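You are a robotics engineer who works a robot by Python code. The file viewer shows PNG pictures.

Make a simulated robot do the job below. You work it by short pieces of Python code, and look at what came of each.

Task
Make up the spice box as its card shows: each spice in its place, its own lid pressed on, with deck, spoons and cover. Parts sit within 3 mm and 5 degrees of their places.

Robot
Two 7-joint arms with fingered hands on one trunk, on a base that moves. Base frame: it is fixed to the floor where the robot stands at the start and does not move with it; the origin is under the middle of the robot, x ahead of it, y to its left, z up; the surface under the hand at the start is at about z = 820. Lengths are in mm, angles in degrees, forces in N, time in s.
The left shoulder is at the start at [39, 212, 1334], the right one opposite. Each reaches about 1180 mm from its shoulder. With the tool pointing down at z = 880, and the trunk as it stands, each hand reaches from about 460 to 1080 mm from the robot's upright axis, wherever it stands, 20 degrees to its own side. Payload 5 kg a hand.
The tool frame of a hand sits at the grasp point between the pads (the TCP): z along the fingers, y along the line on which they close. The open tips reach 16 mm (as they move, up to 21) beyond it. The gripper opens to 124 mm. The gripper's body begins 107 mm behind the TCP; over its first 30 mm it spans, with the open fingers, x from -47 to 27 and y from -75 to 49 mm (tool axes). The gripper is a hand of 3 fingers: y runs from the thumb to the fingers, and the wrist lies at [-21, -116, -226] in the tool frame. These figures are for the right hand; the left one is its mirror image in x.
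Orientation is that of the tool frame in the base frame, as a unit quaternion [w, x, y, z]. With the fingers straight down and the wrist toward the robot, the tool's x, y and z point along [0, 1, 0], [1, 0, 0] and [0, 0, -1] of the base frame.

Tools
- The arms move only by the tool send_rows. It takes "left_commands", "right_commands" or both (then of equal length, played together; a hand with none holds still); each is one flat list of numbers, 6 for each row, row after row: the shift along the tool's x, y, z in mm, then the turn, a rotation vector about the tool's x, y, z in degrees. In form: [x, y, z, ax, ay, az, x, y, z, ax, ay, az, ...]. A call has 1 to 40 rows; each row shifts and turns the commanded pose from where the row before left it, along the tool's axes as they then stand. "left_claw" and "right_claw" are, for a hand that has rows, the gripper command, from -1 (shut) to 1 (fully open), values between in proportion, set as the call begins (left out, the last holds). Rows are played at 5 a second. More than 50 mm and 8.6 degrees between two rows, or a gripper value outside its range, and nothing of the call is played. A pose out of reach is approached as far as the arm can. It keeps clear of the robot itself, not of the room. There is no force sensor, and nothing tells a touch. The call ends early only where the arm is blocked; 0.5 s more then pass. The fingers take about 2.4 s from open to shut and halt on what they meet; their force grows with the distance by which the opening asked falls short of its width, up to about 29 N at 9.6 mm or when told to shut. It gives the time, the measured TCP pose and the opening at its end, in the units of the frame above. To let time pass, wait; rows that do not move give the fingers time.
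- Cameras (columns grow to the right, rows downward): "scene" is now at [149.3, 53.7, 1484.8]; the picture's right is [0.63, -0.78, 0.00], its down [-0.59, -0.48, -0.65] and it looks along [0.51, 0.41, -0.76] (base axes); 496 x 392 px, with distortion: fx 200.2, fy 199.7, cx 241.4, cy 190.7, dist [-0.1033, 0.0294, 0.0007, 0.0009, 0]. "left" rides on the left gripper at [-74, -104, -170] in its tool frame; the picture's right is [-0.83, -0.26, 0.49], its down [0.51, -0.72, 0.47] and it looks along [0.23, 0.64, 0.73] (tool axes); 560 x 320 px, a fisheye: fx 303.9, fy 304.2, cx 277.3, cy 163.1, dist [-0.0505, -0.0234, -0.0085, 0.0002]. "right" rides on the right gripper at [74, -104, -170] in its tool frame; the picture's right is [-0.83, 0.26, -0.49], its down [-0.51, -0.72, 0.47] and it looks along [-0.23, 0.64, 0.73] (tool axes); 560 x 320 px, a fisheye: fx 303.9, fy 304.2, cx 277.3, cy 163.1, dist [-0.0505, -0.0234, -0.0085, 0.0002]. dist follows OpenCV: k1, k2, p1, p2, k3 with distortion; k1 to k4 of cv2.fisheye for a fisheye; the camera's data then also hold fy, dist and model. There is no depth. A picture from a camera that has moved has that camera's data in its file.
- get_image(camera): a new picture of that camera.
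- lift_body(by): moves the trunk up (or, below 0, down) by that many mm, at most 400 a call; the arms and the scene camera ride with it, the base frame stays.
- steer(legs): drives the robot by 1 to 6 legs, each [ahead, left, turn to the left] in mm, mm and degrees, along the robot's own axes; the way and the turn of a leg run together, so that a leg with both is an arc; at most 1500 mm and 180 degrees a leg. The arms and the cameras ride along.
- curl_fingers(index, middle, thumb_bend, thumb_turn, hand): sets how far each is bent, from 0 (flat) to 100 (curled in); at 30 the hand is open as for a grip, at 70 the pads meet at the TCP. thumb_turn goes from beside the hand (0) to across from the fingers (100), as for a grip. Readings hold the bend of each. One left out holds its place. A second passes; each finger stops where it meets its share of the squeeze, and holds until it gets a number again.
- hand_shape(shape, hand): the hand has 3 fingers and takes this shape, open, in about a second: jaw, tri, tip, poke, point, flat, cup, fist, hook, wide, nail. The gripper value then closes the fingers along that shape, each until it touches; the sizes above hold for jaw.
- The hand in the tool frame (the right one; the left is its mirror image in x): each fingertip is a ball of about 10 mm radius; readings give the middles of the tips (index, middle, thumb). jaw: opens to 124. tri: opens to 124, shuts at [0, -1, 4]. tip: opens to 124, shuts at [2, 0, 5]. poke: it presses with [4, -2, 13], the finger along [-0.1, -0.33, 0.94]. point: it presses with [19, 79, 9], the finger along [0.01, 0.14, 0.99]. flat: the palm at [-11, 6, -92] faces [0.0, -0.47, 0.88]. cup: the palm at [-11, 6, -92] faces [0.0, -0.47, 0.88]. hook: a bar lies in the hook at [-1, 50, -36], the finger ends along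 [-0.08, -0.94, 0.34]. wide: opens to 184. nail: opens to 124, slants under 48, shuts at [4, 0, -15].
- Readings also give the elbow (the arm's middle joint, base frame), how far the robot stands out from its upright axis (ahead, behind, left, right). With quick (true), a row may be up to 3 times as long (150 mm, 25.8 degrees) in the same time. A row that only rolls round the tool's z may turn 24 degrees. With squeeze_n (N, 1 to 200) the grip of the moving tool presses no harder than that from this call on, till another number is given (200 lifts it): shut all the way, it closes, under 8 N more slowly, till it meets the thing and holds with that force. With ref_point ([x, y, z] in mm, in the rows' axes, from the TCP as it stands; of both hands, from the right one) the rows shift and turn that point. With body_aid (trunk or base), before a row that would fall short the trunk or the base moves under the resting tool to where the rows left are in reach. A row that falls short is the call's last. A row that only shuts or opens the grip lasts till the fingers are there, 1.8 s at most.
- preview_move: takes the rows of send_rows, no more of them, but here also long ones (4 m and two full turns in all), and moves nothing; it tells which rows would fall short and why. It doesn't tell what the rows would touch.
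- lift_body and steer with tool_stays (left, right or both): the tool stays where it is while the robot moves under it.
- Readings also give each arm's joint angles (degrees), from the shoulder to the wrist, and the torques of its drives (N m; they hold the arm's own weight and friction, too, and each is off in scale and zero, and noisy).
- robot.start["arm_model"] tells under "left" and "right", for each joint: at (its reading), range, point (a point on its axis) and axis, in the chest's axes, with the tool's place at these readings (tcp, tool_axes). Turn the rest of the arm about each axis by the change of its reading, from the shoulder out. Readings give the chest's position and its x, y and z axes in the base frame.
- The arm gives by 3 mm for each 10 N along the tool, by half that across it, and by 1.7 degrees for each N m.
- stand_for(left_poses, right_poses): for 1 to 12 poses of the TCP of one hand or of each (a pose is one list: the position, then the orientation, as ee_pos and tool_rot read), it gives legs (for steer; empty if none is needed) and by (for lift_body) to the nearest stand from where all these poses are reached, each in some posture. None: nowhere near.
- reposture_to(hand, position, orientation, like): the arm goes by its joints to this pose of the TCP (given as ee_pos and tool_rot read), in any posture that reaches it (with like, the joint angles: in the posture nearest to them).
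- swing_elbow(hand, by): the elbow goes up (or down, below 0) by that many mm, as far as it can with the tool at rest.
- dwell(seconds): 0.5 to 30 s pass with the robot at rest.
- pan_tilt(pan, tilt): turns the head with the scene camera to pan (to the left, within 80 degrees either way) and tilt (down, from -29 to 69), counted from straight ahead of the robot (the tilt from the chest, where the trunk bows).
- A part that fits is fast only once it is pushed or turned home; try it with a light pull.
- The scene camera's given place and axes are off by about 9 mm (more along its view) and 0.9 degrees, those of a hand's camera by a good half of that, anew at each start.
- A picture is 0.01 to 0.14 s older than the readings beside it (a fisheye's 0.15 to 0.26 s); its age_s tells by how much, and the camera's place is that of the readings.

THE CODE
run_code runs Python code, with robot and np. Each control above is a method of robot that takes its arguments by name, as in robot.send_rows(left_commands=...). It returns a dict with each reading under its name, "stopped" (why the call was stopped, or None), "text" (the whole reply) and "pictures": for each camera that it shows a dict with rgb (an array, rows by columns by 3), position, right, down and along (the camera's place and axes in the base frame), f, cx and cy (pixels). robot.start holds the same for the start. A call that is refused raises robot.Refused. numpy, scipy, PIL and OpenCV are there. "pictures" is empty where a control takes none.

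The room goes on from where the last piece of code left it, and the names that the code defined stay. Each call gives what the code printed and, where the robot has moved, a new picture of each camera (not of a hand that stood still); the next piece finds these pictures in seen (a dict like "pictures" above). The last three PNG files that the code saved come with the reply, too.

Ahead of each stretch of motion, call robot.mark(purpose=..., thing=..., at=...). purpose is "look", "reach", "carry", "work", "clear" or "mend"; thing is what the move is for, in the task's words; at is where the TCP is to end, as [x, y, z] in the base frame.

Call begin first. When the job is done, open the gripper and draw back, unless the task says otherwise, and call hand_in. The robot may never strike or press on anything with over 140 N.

Request:
begin()

```text
The code runs in /workdir/runs/start0.
time_s: 0.0
left_ee_pos: [489.9, 447.6, 1137.3]
left_tool_rot: [0.001, 0.707, 0.707, 0.0]
left_gripper_width: 123.5
left_shape: jaw
left_bend: [30.0, 30.0, 30.0, 97.0]
left_fingertips: [[-9.1, 71.1, 4.0], [15.9, 70.4, 5.0], [0.2, -73.2, 1.6]]
left_joint angles: [-2.6, 69.8, 35.2, 134.5, 66.1, -82.3, 31.4]
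left_joint torques: [8.91, 19.69, 15.33, 0.91, -0.33, 1.7, 0.34]
left_elbow: [18.9, 669.7, 1189.3]
right_ee_pos: [691.8, -44.4, 1096.0]
right_tool_rot: [0.0, 0.707, 0.708, 0.0]
right_gripper_width: 123.7
right_shape: jaw
right_bend: [30.0, 30.0, 30.0, 97.0]
right_fingertips: [[8.8, 71.2, 4.4], [-16.6, 71.9, 5.2], [0.0, -71.7, 2.3]]
right_joint angles: [69.8, 26.8, -46.5, 114.8, 31.2, -104.5, 53.4]
right_joint torques: [41.37, 2.41, 10.35, 8.48, -0.85, 0.9, -0.11]
right_elbow: [406.1, -405.5, 1092.0]
trunk travel left (down, up): [-519.0, 45.0]
robot x, y, heading: [0.9, 1.8, 0.1]
stands out: [788.0, 260.0, 759.0, 495.0]
chest position: [19.9, 0.5, 1341.3]
chest axes: [[0.9591, 0.0, -0.2832], [0.0, 1.0, 0.0], [0.2832, 0.0, 0.9591]]
head pan, tilt: [38.8, 49.5]
at 0 s; pictures: scene, right, left
```

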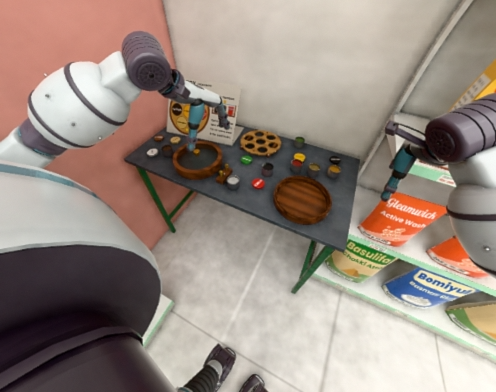

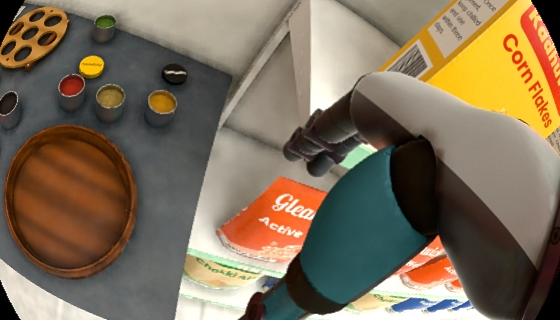

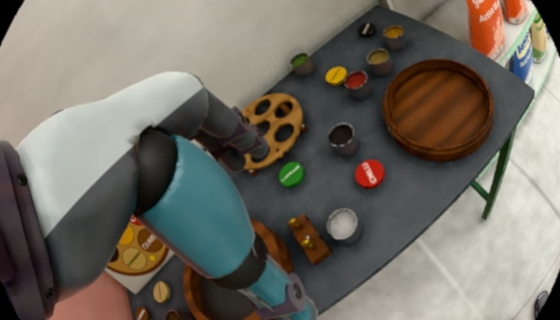

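```python
import cv2, os
from PIL import Image
print(os.getcwd())
S=robot.start
print(S.keys())
for k,v in S['pictures'].items():
    print(k,{a:(b if a!='rgb' else b.shape) for a,b in v.items()})
print(S['arm_model'])
def save(p,name,s=3,crop=None):
    im=p['rgb'] if isinstance(p,dict) else p
    if crop: im=im[crop[1]:crop[3],crop[0]:crop[2]]
    Image.fromarray(cv2.resize(im,None,fx=s,fy=s,interpolation=cv2.INTER_CUBIC)).save(name)
save(S['pictures']['scene'],'a.png',6,(110,70,370,260))
save(S['pictures']['left'],'b.png',3)
save(S['pictures']['right'],'c.png',3)
```

```text
/workdir/runs/start0
dict_keys(['stopped', 'text', 'time_s', 'left_ee_pos', 'left_tool_rot', 'left_gripper_width', 'left_shape', 'left_bend', 'left_fingertips', 'left_joint angles', 'left_joint torques', 'left_elbow', 'right_ee_pos', 'right_tool_rot', 'right_gripper_width', 'right_shape', 'right_bend', 'right_fingertips', 'right_joint angles', 'right_joint torques', 'right_elbow', 'trunk travel left (down, up)', 'robot x, y, heading', 'stands out', 'chest position', 'chest axes', 'head pan, tilt', 'pictures', 'arm_model'])
scene {'position': array([ 149.3,   53.7, 1484.8]), 'right': array([ 0.6263, -0.7796,  0.    ]), 'down': array([-0.5925, -0.476 , -0.6499]), 'along': array([ 0.5067,  0.4071, -0.76  ]), 'f': 200.2, 'cx': 241.4, 'cy': 190.7, 'fy': 199.7, 'dist': array([-0.1033,  0.0294,  0.0007,  0.0009,  0.    ]), 'model': 'radial', 'age_s': 0.038, 'rgb': (392, 496, 3)}
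right {'position': array([ 588.1,   27.7, 1268.1]), 'right': array([ 0.2622, -0.8299,  0.4924]), 'down': array([-0.7215, -0.5075, -0.4711]), 'along': array([ 0.6409, -0.2317, -0.7319]), 'f': 303.9, 'cx': 277.3, 'cy': 163.1, 'fy': 304.2, 'dist': array([-0.0505, -0.0234, -0.0085,  0.0002]), 'model': 'fisheye', 'age_s': 0.216, 'rgb': (320, 560, 3)}
left {'position': array([ 386.2,  373.7, 1307.2]), 'right': array([-0.2613, -0.8304, -0.4921]), 'down': array([-0.7212,  0.5068, -0.4724]), 'along': array([ 0.6416,  0.2314, -0.7313]), 'f': 303.9, 'cx': 277.3, 'cy': 163.1, 'fy': 304.2, 'dist': array([-0.0505, -0.0234, -0.0085,  0.0002]), 'model': 'fisheye', 'age_s': 0.172, 'rgb': (320, 560, 3)}
{'left': {'at': [-2.6, 69.84, 35.15, 134.51, 66.13, -82.33, 31.41], 'range': [[-66.0, 170.0], [-23.0, 147.0], [-147.0, 147.0], [2.0, 144.0], [-164.0, 164.0], [-115.0, 115.0], [-172.0, 172.0]], 'point': [[20.0, 127.9, 0.0], [20.0, 211.7, 0.0], [17.7, 346.5, -49.4], [42.7, 667.9, -146.7], [149.8, 624.0, -58.1], [333.3, 468.9, 122.1], [377.5, 468.9, 89.3]], 'axis': [[0.0, -1.0, 0.0], [0.999, 0.0, -0.0454], [0.0157, -0.9387, 0.3443], [0.5403, -0.2818, -0.7929], [-0.611, 0.5165, -0.5999], [-0.3104, -0.8535, -0.4186], [-0.8033, 0.0, 0.5956]], 'slides': [False, False, False, False, False, False, False], 'tcp': [508.2, 447.5, -61.4], 'tool_axes': [[0.0, 1.0, 0.0], [0.9591, 0.0, 0.2831], [0.2831, 0.0, -0.9591]]}, 'right': {'at': [69.8, 26.8, -46.5, 114.8, 31.24, -104.51, 53.36], 'range': [[-66.0, 170.0], [-23.0, 147.0], [-147.0, 147.0], [2.0, 144.0], [-164.0, 164.0], [-115.0, 115.0], [-172.0, 172.0]], 'point': [[20.0, -128.0, 0.0], [20.0, -211.7, 0.0], [140.2, -276.4, -44.2], [440.3, -404.2, -128.3], [496.0, -299.3, -43.7], [539.0, -66.0, 140.5], [583.1, -66.0, 107.7]], 'axis': [[0.0, -1.0, 0.0], [-0.3453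, 0.0, -0.9385], [0.8377, -0.4508, -0.3082], [-0.0408, -0.6144, 0.7879], [0.143, 0.7769, 0.6132], [0.478, -0.5968, 0.6445], [0.8032, 0.0, -0.5957]], 'slides': [False, False, False, False, False, False, False], 'tcp': [713.8, -44.7, -43.0], 'tool_axes': [[0.0, 1.0, 0.0], [0.9591, 0.0, 0.283], [0.283, 0.0, -0.9591]]}}
at 0 s; pictures: a.png, b.png, c.png
```

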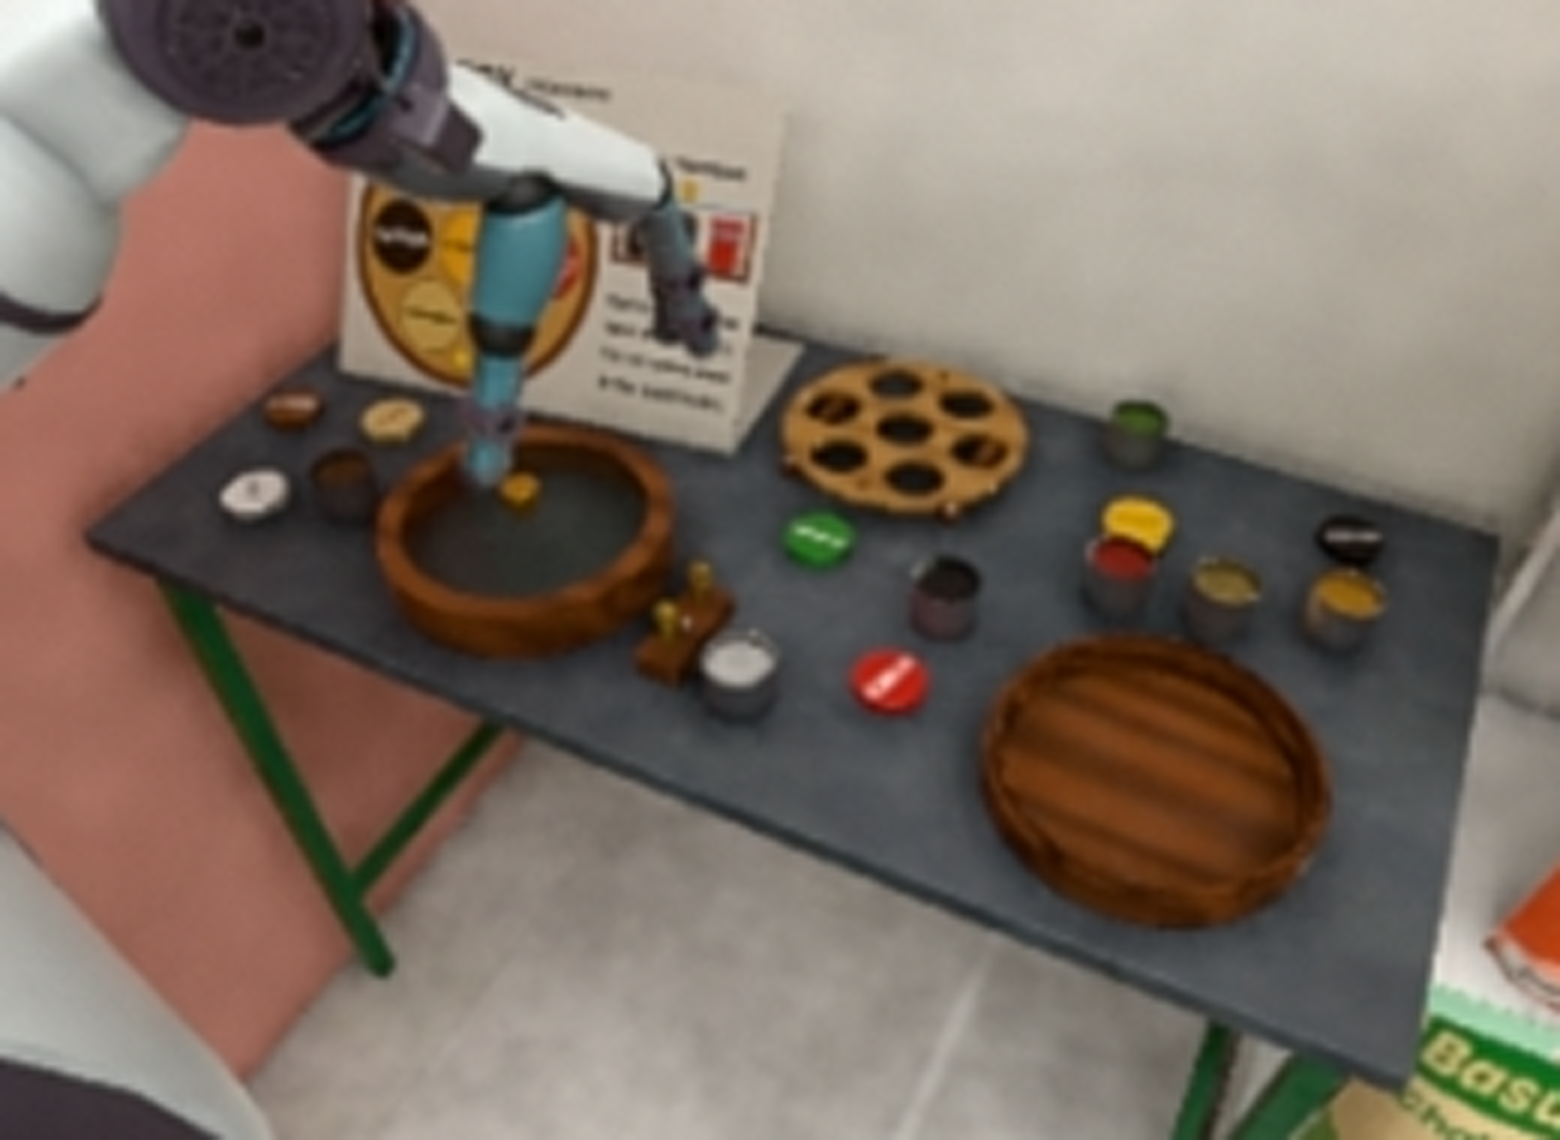

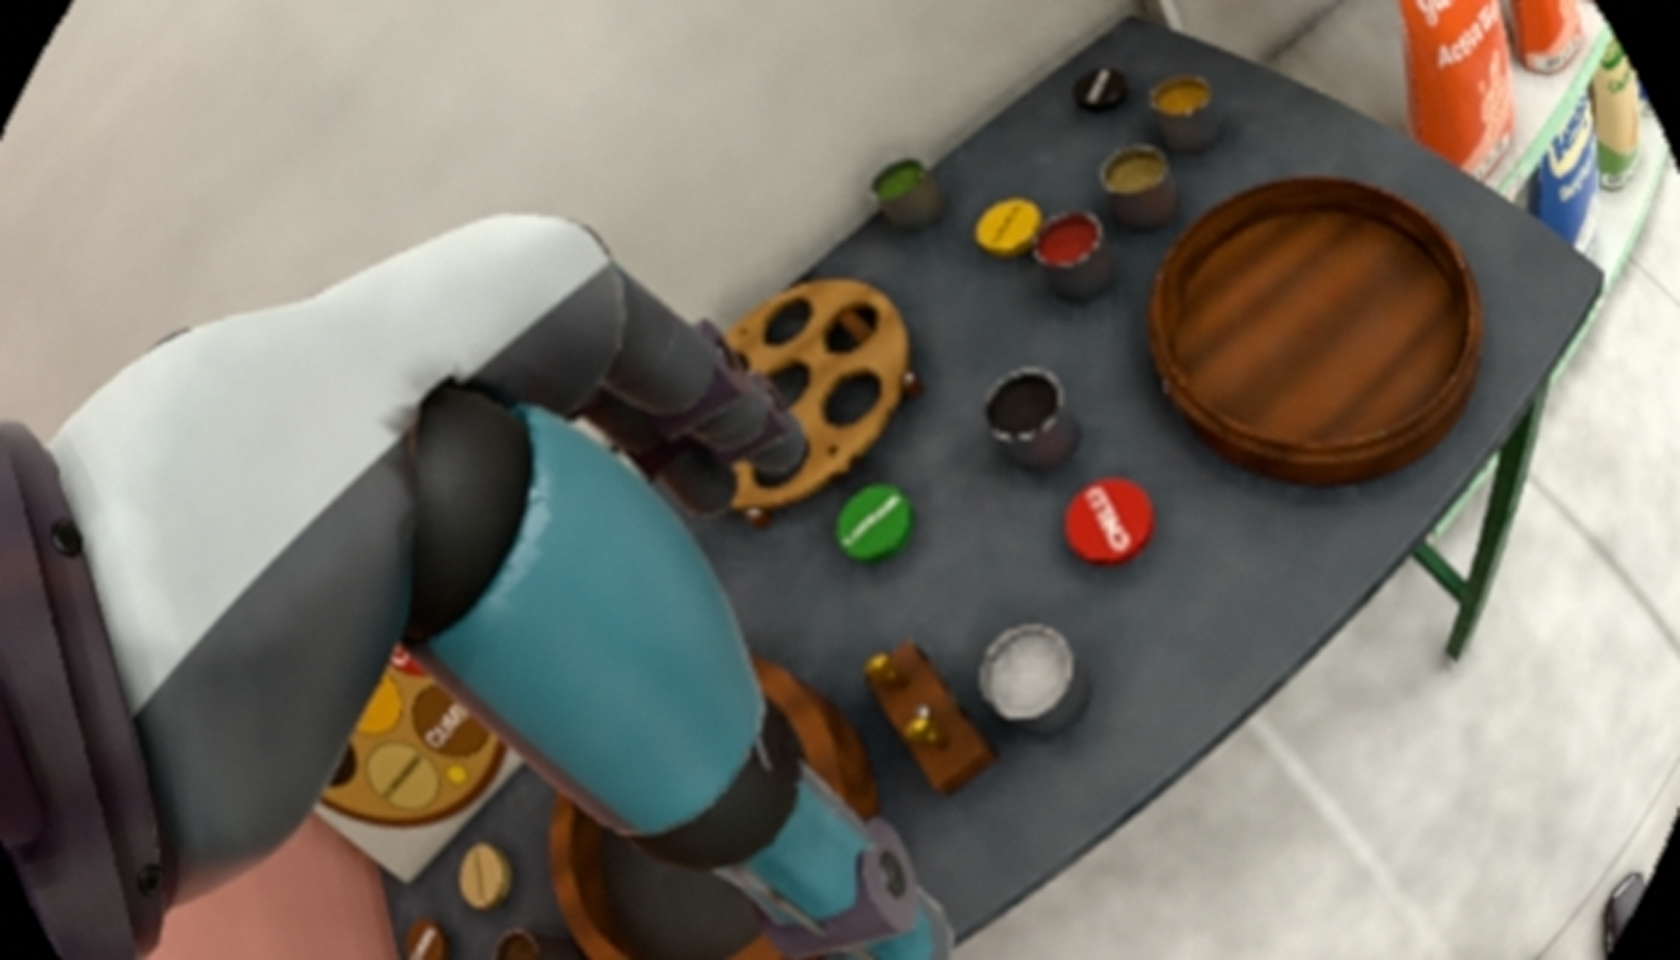

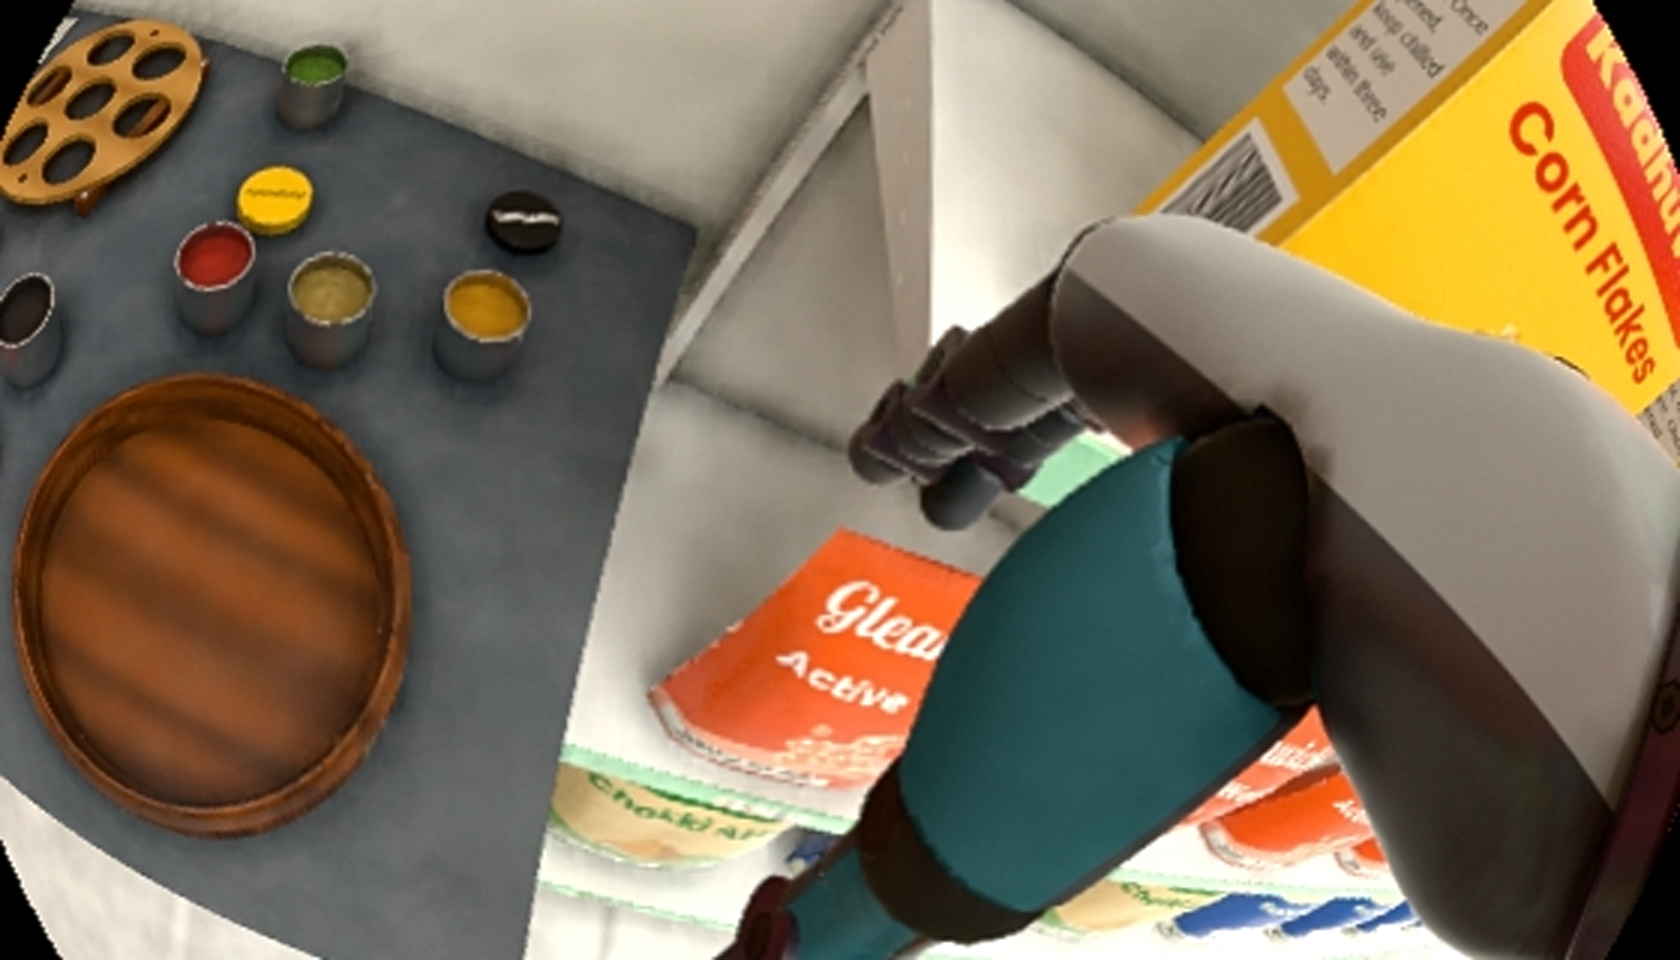

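```python
from scipy.spatial.transform import Rotation as Rot
from scipy.optimize import least_squares
np.set_printoptions(precision=1,suppress=True,linewidth=160)
def camR(p): return np.array([p['right'],p['down'],p['along']],float)
def proj(p,P):
    P=np.asarray(P,float); sh=P.shape[:-1]
    X=(P.reshape(-1,3)-p['position'])@camR(p).T
    d=p['dist']
    if p['model']=='fisheye':
        r=np.hypot(X[:,0],X[:,1])+1e-12; th=np.arctan2(r,X[:,2])
        td=th*(1+d[0]*th**2+d[1]*th**4+d[2]*th**6+d[3]*th**8)
        x=X[:,0]/r*td; y=X[:,1]/r*td
        bad=th>1.25
    else:
        a=X[:,0]/X[:,2]; b=X[:,1]/X[:,2]; r2=a*a+b*b
        k=1+d[0]*r2+d[1]*r2**2+d[4]*r2**3
        x=a*k+2*d[2]*a*b+d[3]*(r2+2*a*a); y=b*k+d[2]*(r2+2*b*b)+2*d[3]*a*b
        bad=X[:,2]<=0
    uv=np.stack([x*p['f']+p['cx'],y*p['fy']+p['cy']],-1); uv[bad]=-1000
    return uv.reshape(sh+(2,))
def ray(p,uv):
    uv=np.asarray(uv,float).reshape(-1,1,2)
    K=np.array([[p['f'],0,p['cx']],[0,p['fy'],p['cy']],[0,0,1]])
    if p['model']=='fisheye': n=cv2.fisheye.undistortPoints(uv,K,np.array(p['dist'],float))
    else: n=cv2.undistortPointsIter(uv,K,np.array(p['dist'],float),None,None,(3,50,1e-9))
    n=n.reshape(-1,2); d=np.c_[n,np.ones(len(n))]@camR(p)
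    return d/np.linalg.norm(d,axis=1,keepdims=True)
def onz(p,uv,z):
    d=ray(p,uv); t=(z-p['position'][2])/d[:,2]
    return (p['position']+d*t[:,None]).squeeze()
def tri(obs):
    A=np.zeros((3,3)); b=np.zeros(3)
    for p,uv in obs:
        d=ray(p,uv)[0]; M=np.eye(3)-np.outer(d,d); A+=M; b+=M@p['position']
    X=np.linalg.solve(A,b)
    return X,[np.round(proj(p,X)-uv,1) for p,uv in obs]
def ortho(p,z,x0,x1,y0,y1,s=1.5,grid=50,name=None):
    # up = +x, left=+y
    xs=np.arange(x1,x0,-1/s); ys=np.arange(y1,y0,-1/s)
    Y,X=np.meshgrid(ys,xs)
    uv=proj(p,np.stack([X,Y,np.full_like(X,z)],-1)).astype(np.float32)
    im=cv2.remap(p['rgb'],uv[...,0],uv[...,1],cv2.INTER_CUBIC)
    if grid:
        ov=im.copy()
        for x in range(int(np.ceil(x0/grid))*grid,int(x1),grid):
            r=int(round((x1-x)*s)); cv2.line(ov,(0,r),(im.shape[1],r),(0,255,255),1); cv2.putText(im,str(x),(2,r-2),0,0.45,(255,255,0),1);cv2.putText(ov,str(x),(2,r-2),0,0.45,(255,255,0),1)
        for y in range(int(np.ceil(y0/grid))*grid,int(y1),grid):
            c=int(round((y1-y)*s)); cv2.line(ov,(c,0),(c,im.shape[0]),(0,255,255),1); cv2.putText(im,str(y),(c+2,12),0,0.45,(255,255,0),1);cv2.putText(ov,str(y),(c+2,12),0,0.45,(255,255,0),1)
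        im=cv2.addWeighted(im,0.75,ov,0.25,0)
    if name: Image.fromarray(im).save(name)
    return im
P0=S['pictures']
for c,n in zip(['scene','left','right'],'abc'):
    ortho(P0[c],820,350,1050,0,1150,1.3,name=n+'.png')
def sc(u,v): return (110+(u+.5)/6-.5,70+(v+.5)/6-.5)
def h3(u,v): return ((u+.5)/3-.5,(v+.5)/3-.5)
print(tri([(P0['scene'],sc(1500,540)),(P0['left'],h3(1130,15)),(P0['right'],h3(697,232))]))
print(tri([(P0['scene'],sc(1137,518)),(P0['left'],h3(1008,225)),(P0['right'],h3(275,194))]))
print(tri([(P0['scene'],sc(1120,555)),(P0['left'],h3(1068,240)),(P0['right'],h3(215,255))]))
print(tri([(P0['scene'],sc(1347,592)),(P0['left'],h3(1181,97)),(P0['right'],h3(486,305))]))
```

```text
(array([1144.4,   61.2,  819.2]), [array([-0.4,  0.6]), array([1.2, 0.6]), array([ 1. , -2.9])])
(array([928. , 312.2, 847.5]), [array([-0.1,  0.6]), array([ 0.3, -0.1]), array([ 0.2, -1.8])])
(array([844.2, 289.2, 877.8]), [array([0. , 0.5]), array([0.5, 0.3]), array([ 0. , -2.1])])
(array([923.3, 135.9, 872.5]), [array([-0.2,  0.6]), array([1. , 0.3]), array([ 0.3, -3. ])])
at 0 s; pictures: a.png, b.png, c.png
```

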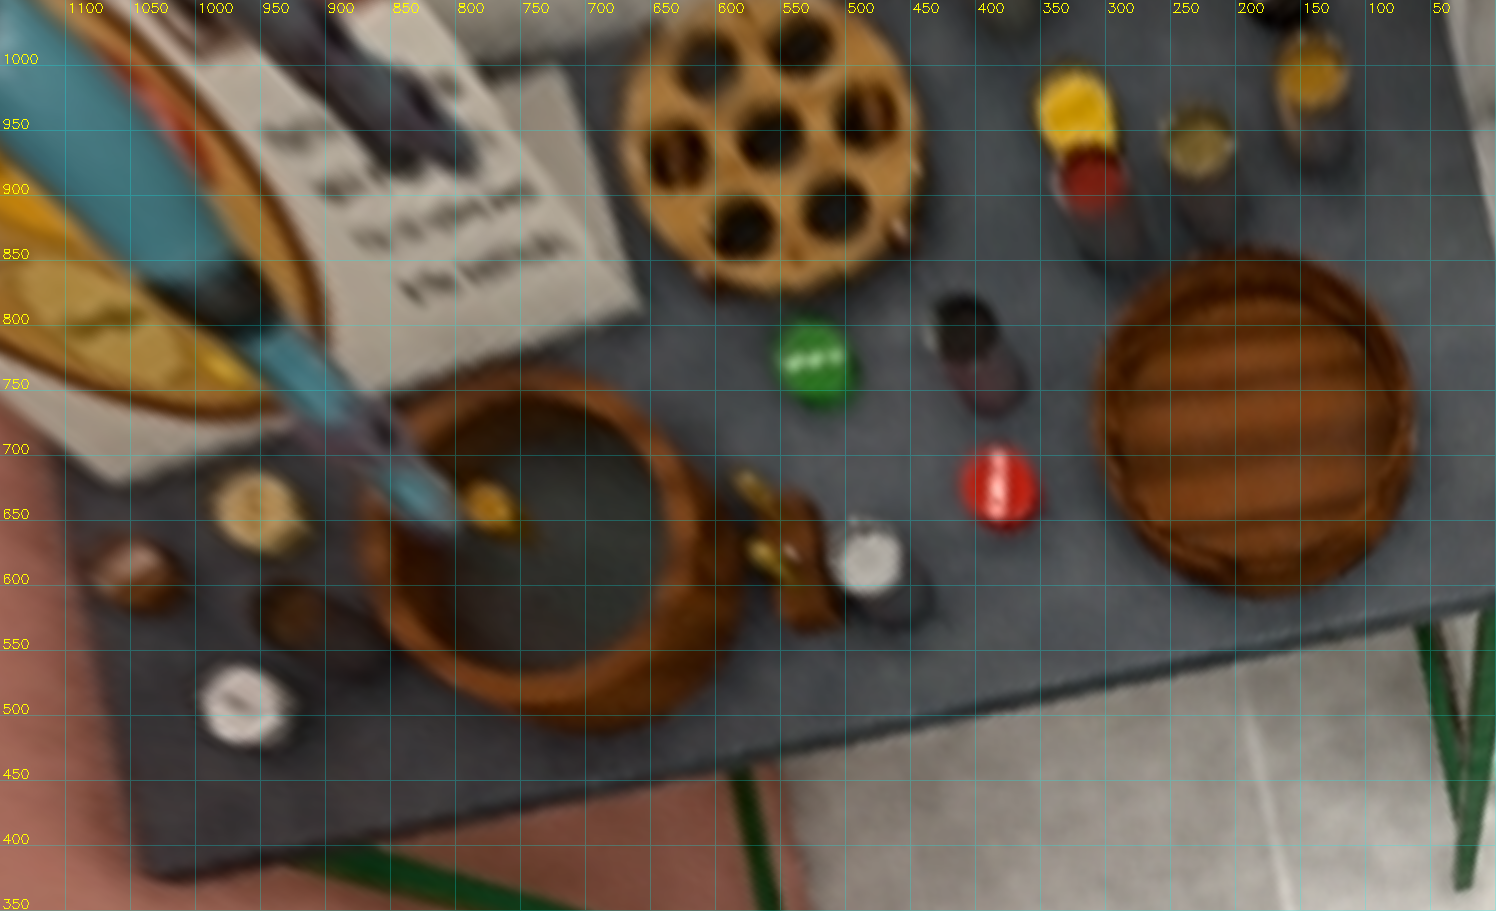

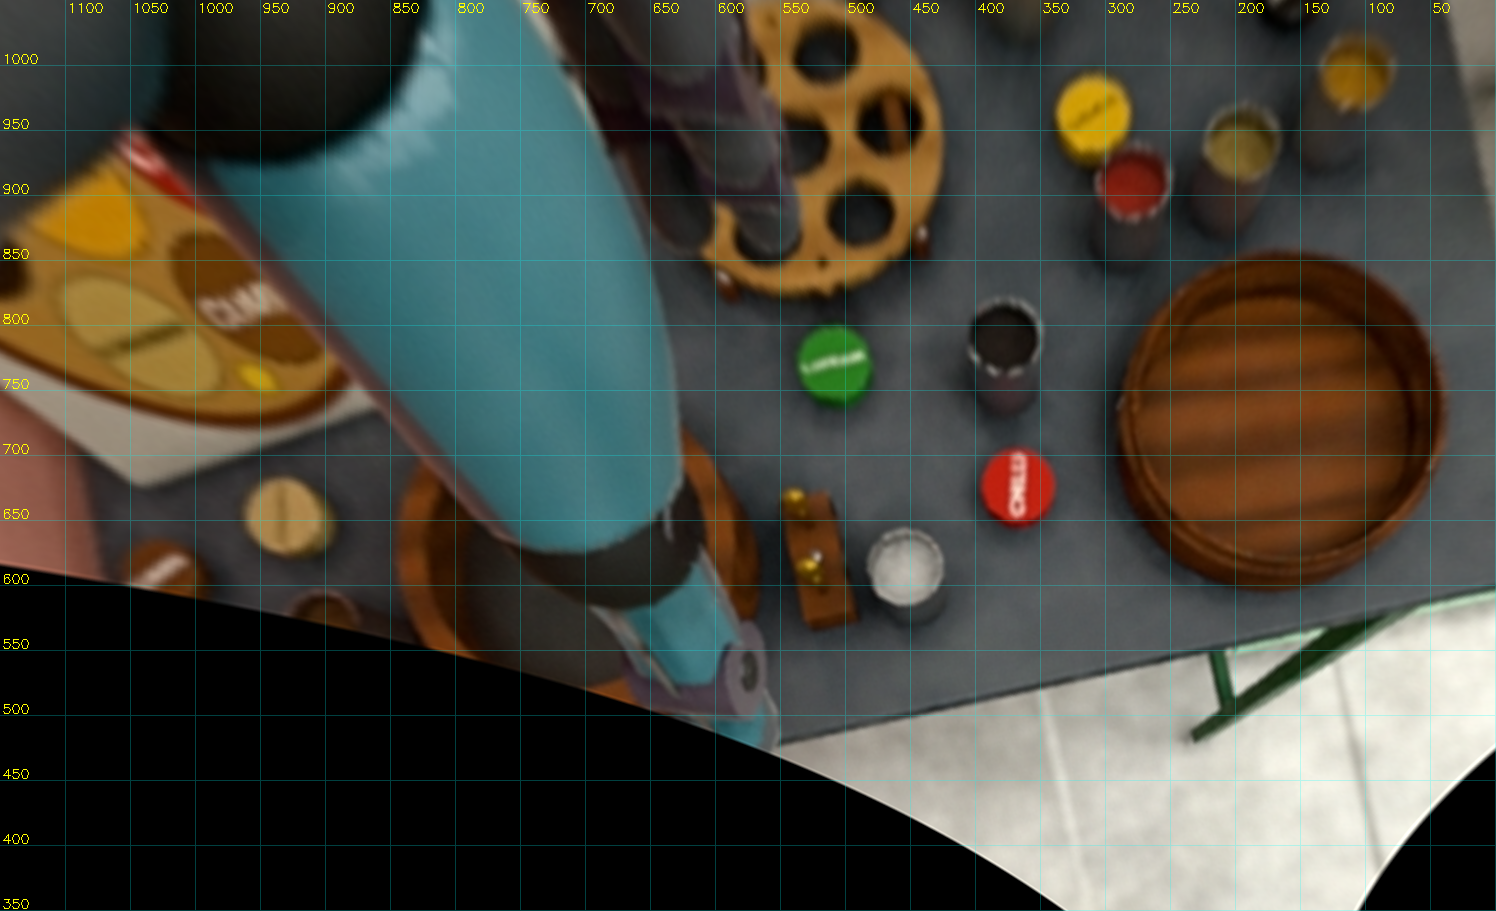

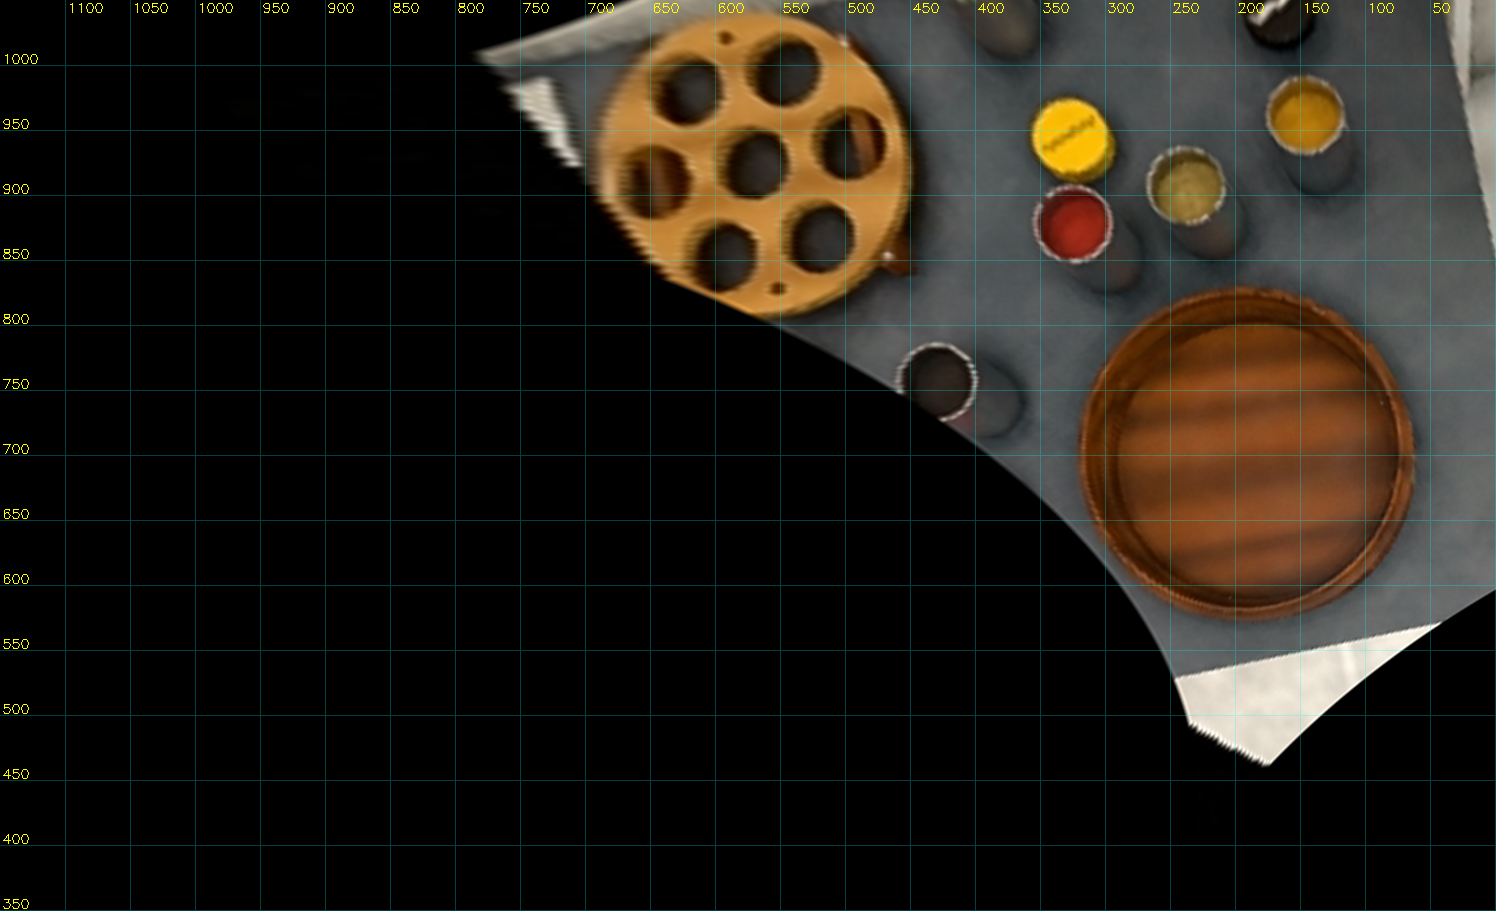

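```python
TH=np.radians(11.7)
def uv_(P): 
    P=np.asarray(P,float); return np.stack([P[...,0]*np.cos(TH)+P[...,1]*np.sin(TH),-P[...,0]*np.sin(TH)+P[...,1]*np.cos(TH)],-1)
save(P0['scene'],'a.png',3)
for px in [(150,252),(197,193),(172,303),(148,345),(160,295),(310,279),(494,365),(174,231),(293,292)]:
    X=onz(P0['scene'],px,0); print(px,X,uv_(X))
ortho(P0['scene'],0,-500,1500,-900,1500,0.5,grid=200,name='b.png')
```

```text
(150, 252) [ 186.3 1013.     0. ] [387.8 954.2]
(197, 193) [ 846.1 1167.     0. ] [1065.2  971.2]
(172, 303) [ 60.9 587.5   0. ] [178.7 562.9]
(148, 345) [-194.2  514.8    0. ] [-85.8 543.5]
(160, 295) [ 39.2 692.    0. ] [178.7 669.7]
(310, 279) [793.  -65.5   0. ] [ 763.2 -225. ]
(494, 365) [ 1017.6 -1124.8     0. ] [  768.4 -1307.8]
(174, 231) [ 433.3 1011.8    0. ] [629.5 902.9]
(293, 292) [639.4 -12.5   0. ] [ 623.6 -141.9]
at 0 s; pictures: a.png, b.png
```

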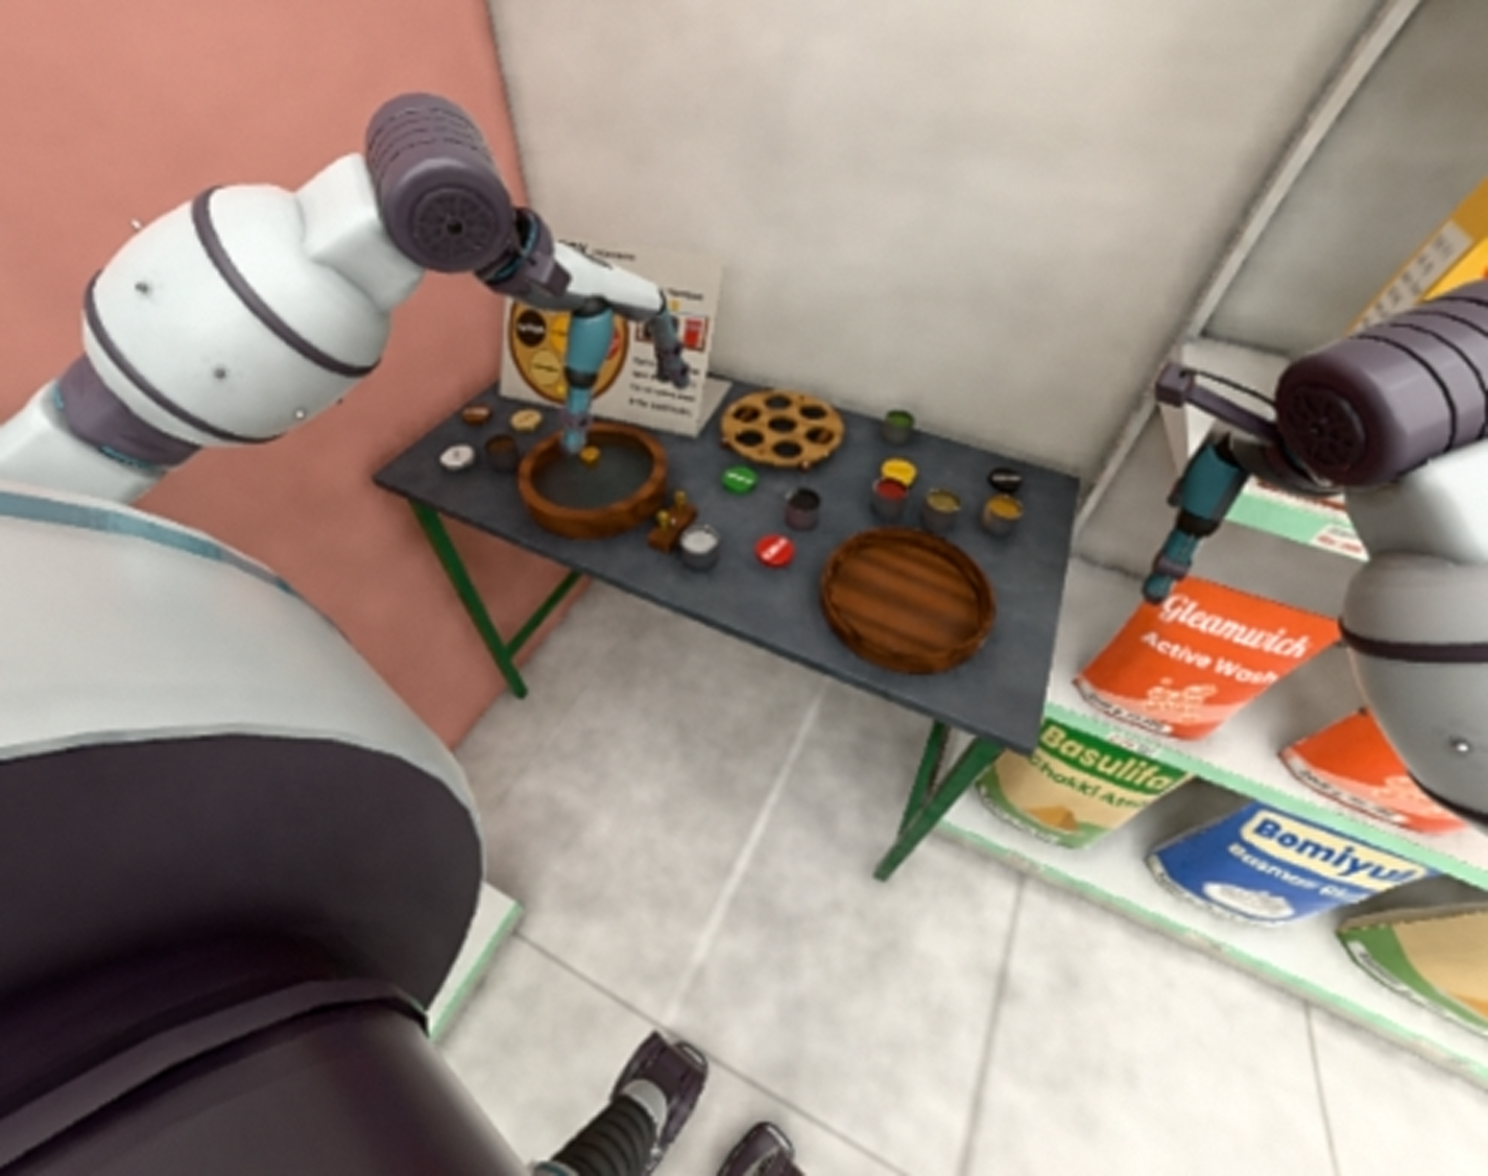

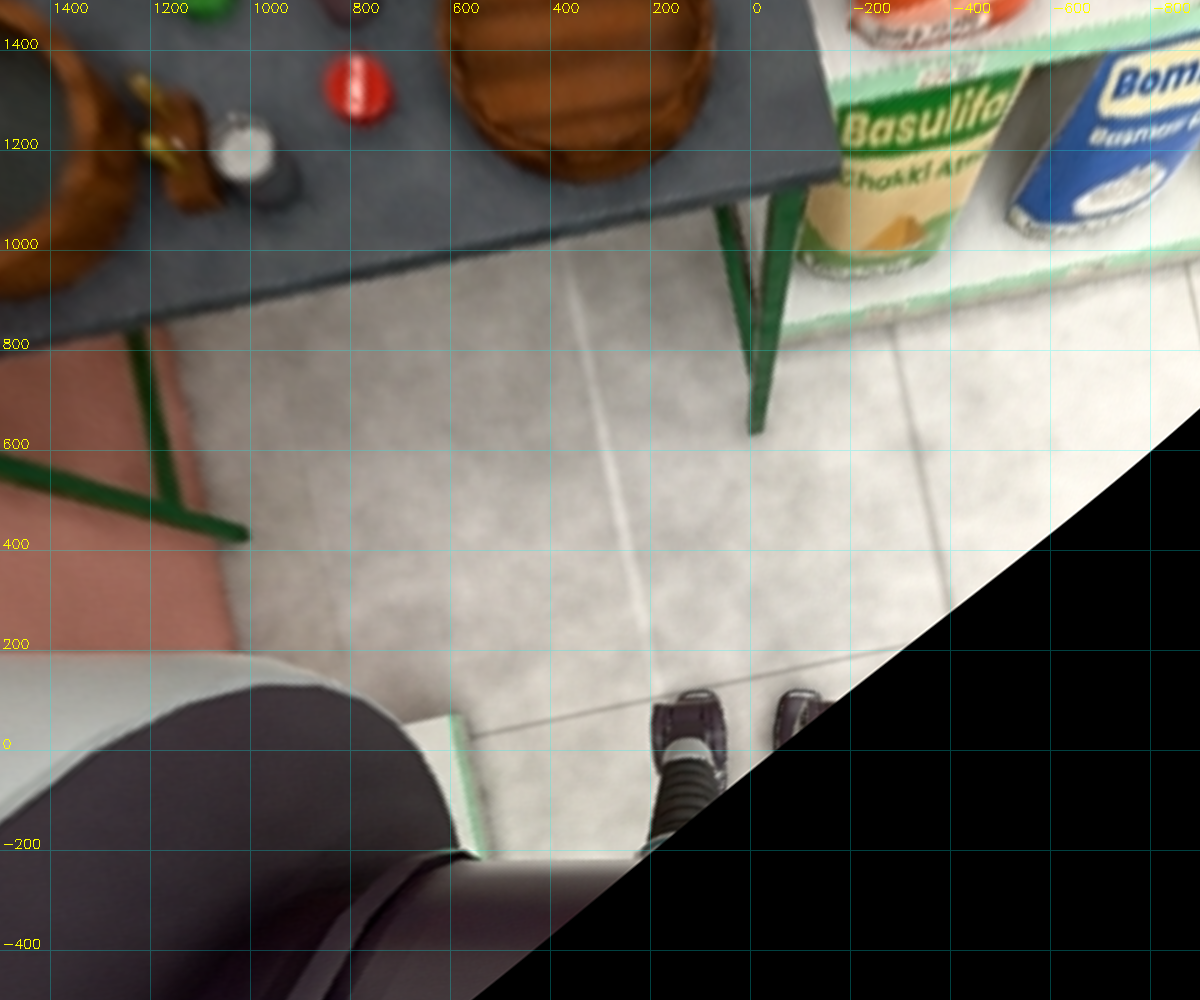

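```python
robot.mark(purpose="look",thing="the shelf left of the robot",at=[490,448,1137])
r=robot.pan_tilt(pan=80,tilt=25)
print(r['text'])
Pl=robot.get_image(camera='scene'); print(Pl.keys())
p=Pl['pictures']['scene']; save(p,'a.png',3)
```

```text
time_s: 1.5
left_ee_pos: [489.9, 447.6, 1137.3]
left_tool_rot: [0.001, 0.707, 0.707, 0.0]
left_gripper_width: 123.5
left_shape: jaw
left_bend: [30.0, 30.0, 30.0, 97.0]
left_fingertips: [[-9.1, 71.1, 4.0], [15.9, 70.4, 5.0], [0.2, -73.2, 1.6]]
left_joint angles: [-2.6, 69.8, 35.2, 134.5, 66.1, -82.3, 31.4]
left_joint torques: [9.79, 19.29, 13.99, -0.08, -0.3, 1.74, 0.26]
left_elbow: [18.9, 669.7, 1189.3]
right_ee_pos: [691.8, -44.4, 1096.0]
right_tool_rot: [0.0, 0.707, 0.708, 0.0]
right_gripper_width: 123.6
right_shape: jaw
right_bend: [30.0, 30.0, 30.0, 97.0]
right_fingertips: [[8.8, 71.2, 4.4], [-16.6, 71.9, 5.2], [0.0, -71.7, 2.3]]
right_joint angles: [69.8, 26.8, -46.5, 114.8, 31.2, -104.5, 53.4]
right_joint torques: [41.04, 1.17, 12.28, 9.6, -0.92, 0.74, -0.16]
right_elbow: [406.1, -405.5, 1092.0]
trunk travel left (down, up): [-519.0, 45.0]
robot x, y, heading: [0.9, 1.8, 0.1]
stands out: [788.0, 260.0, 759.0, 495.0]
chest position: [19.9, 0.5, 1341.3]
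chest axes: [[0.9591, 0.0, -0.2832], [0.0, 1.0, 0.0], [0.2832, 0.0, 0.9591]]
head pan, tilt: [80.0, 25.0]
dict_keys(['stopped', 'text', 'taken', 'pictures'])
at 1 s; pictures: scene, a.png
```

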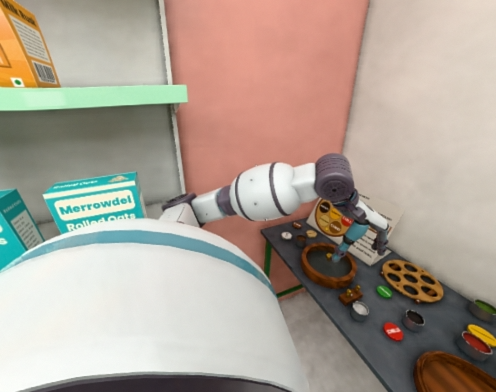

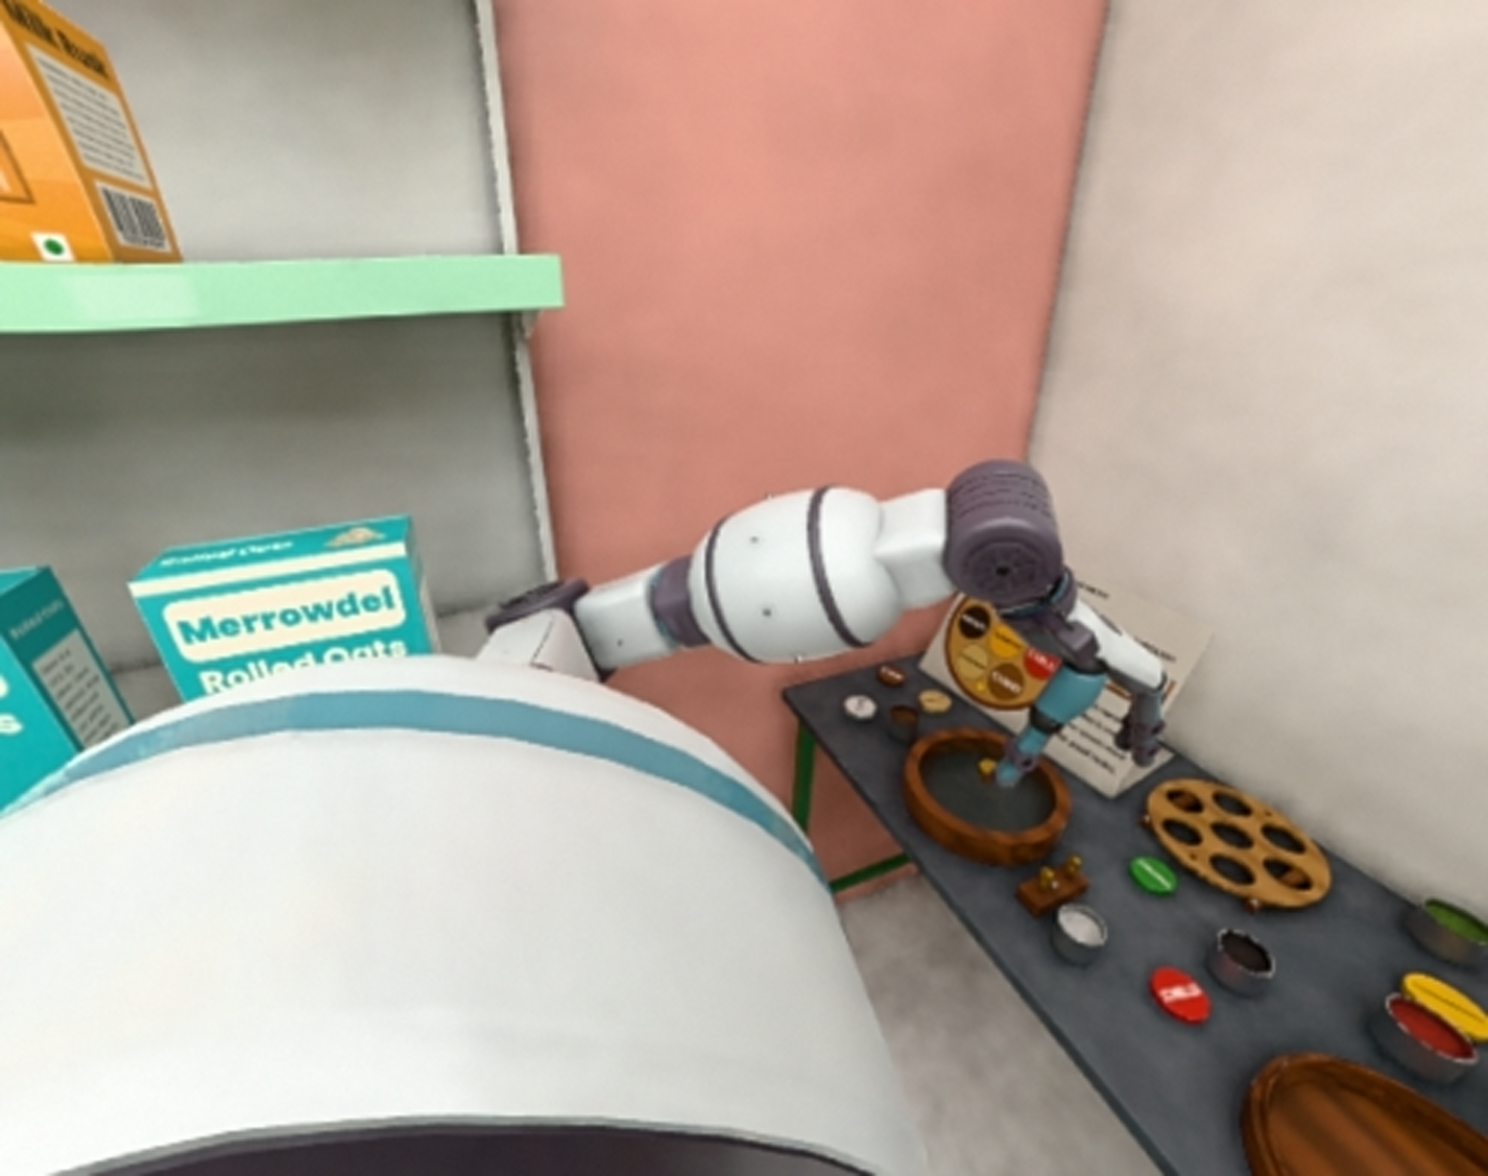

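```python
p=seen['scene']
eu=np.array([np.cos(TH),np.sin(TH),0]); ev=np.array([-np.sin(TH),np.cos(TH),0]); ez=np.array([0,0,1.])
def W(u,v,z): return eu*u+ev*v+ez*z
def onv(p,px,v):
    d=ray(p,px)[0]; t=(v-p['position']@ev)/(d@ev); X=p['position']+t*d; return np.r_[uv_(X),X[2]]
for px,v in [((560,257),545),((563,305),545),((405,545),590),((410,517),660),((135,585),590),((435,650),660),((550,580),930)]:
    print(px,onv(p,h3(*px),v))
def q2R(q): return Rot.from_quat([q[1],q[2],q[3],q[0]]).as_matrix()
def R2q(R):
    q=Rot.from_matrix(R).as_quat(); return [float(q[3]),float(q[0]),float(q[1]),float(q[2])]
R0=np.array([[0,1,0],[1,0,0],[0,0,-1.]]).T
def Rz(a): return Rot.from_euler('z',a,degrees=True).as_matrix()
def Rd(yaw,pitch=0,roll=0):
    # pitch>0: fingers point forward (along tool y); roll about horizontal tool y
    return Rz(yaw)@Rot.from_euler('y',-pitch,degrees=True).as_matrix()@Rot.from_euler('x',roll,degrees=True).as_matrix()@R0
last=r
CMD={h:(np.array(r[h+'_ee_pos'],float),R0.copy()) for h in ['left','right']}
def mkrows(p0,Ra,poses):
    rows=[]
    for p1,Rb in poses:
        rows+=list(Ra.T@(np.asarray(p1,float)-p0))+list(Rot.from_matrix(Ra.T@Rb).as_rotvec(degrees=True))
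        p0,Ra=np.asarray(p1,float),Rb
    return [float(x) for x in rows]
def prev(h,poses,start=None):
    p0,Ra=start or CMD[h]
    o=robot.preview_move(**{h+'_commands':mkrows(p0,Ra,poses)})
    return o
o=prev('left',[(W(640,480,1120),Rd(55,15))]); print(o)
```

```text
(560, 257) [ 181.4  545.  1555.4]
(563, 305) [ 180.7  545.  1523.8]
(405, 545) [  38.7  590.  1344.3]
(410, 517) [  37.4  660.  1345.9]
(135, 585) [-155.9  590.  1342.7]
(435, 650) [  32.   660.  1202.9]
(550, 580) [ 173.   930.  1136.7]
{'stopped': None, 'text': 'every row is in reach\nleft fingertips at the last pose, as now bent (base frame): [[576.0, 652.0, 1134.0], [556.0, 666.0, 1133.0], [490.0, 543.0, 1099.0]]', 'every row is in reach': '', 'left fingertips at the last pose, as now bent (base frame)': [[576.0, 652.0, 1134.0], [556.0, 666.0, 1133.0], [490.0, 543.0, 1099.0]], 'pictures': {}}
at 1 s; pictures: scene
```

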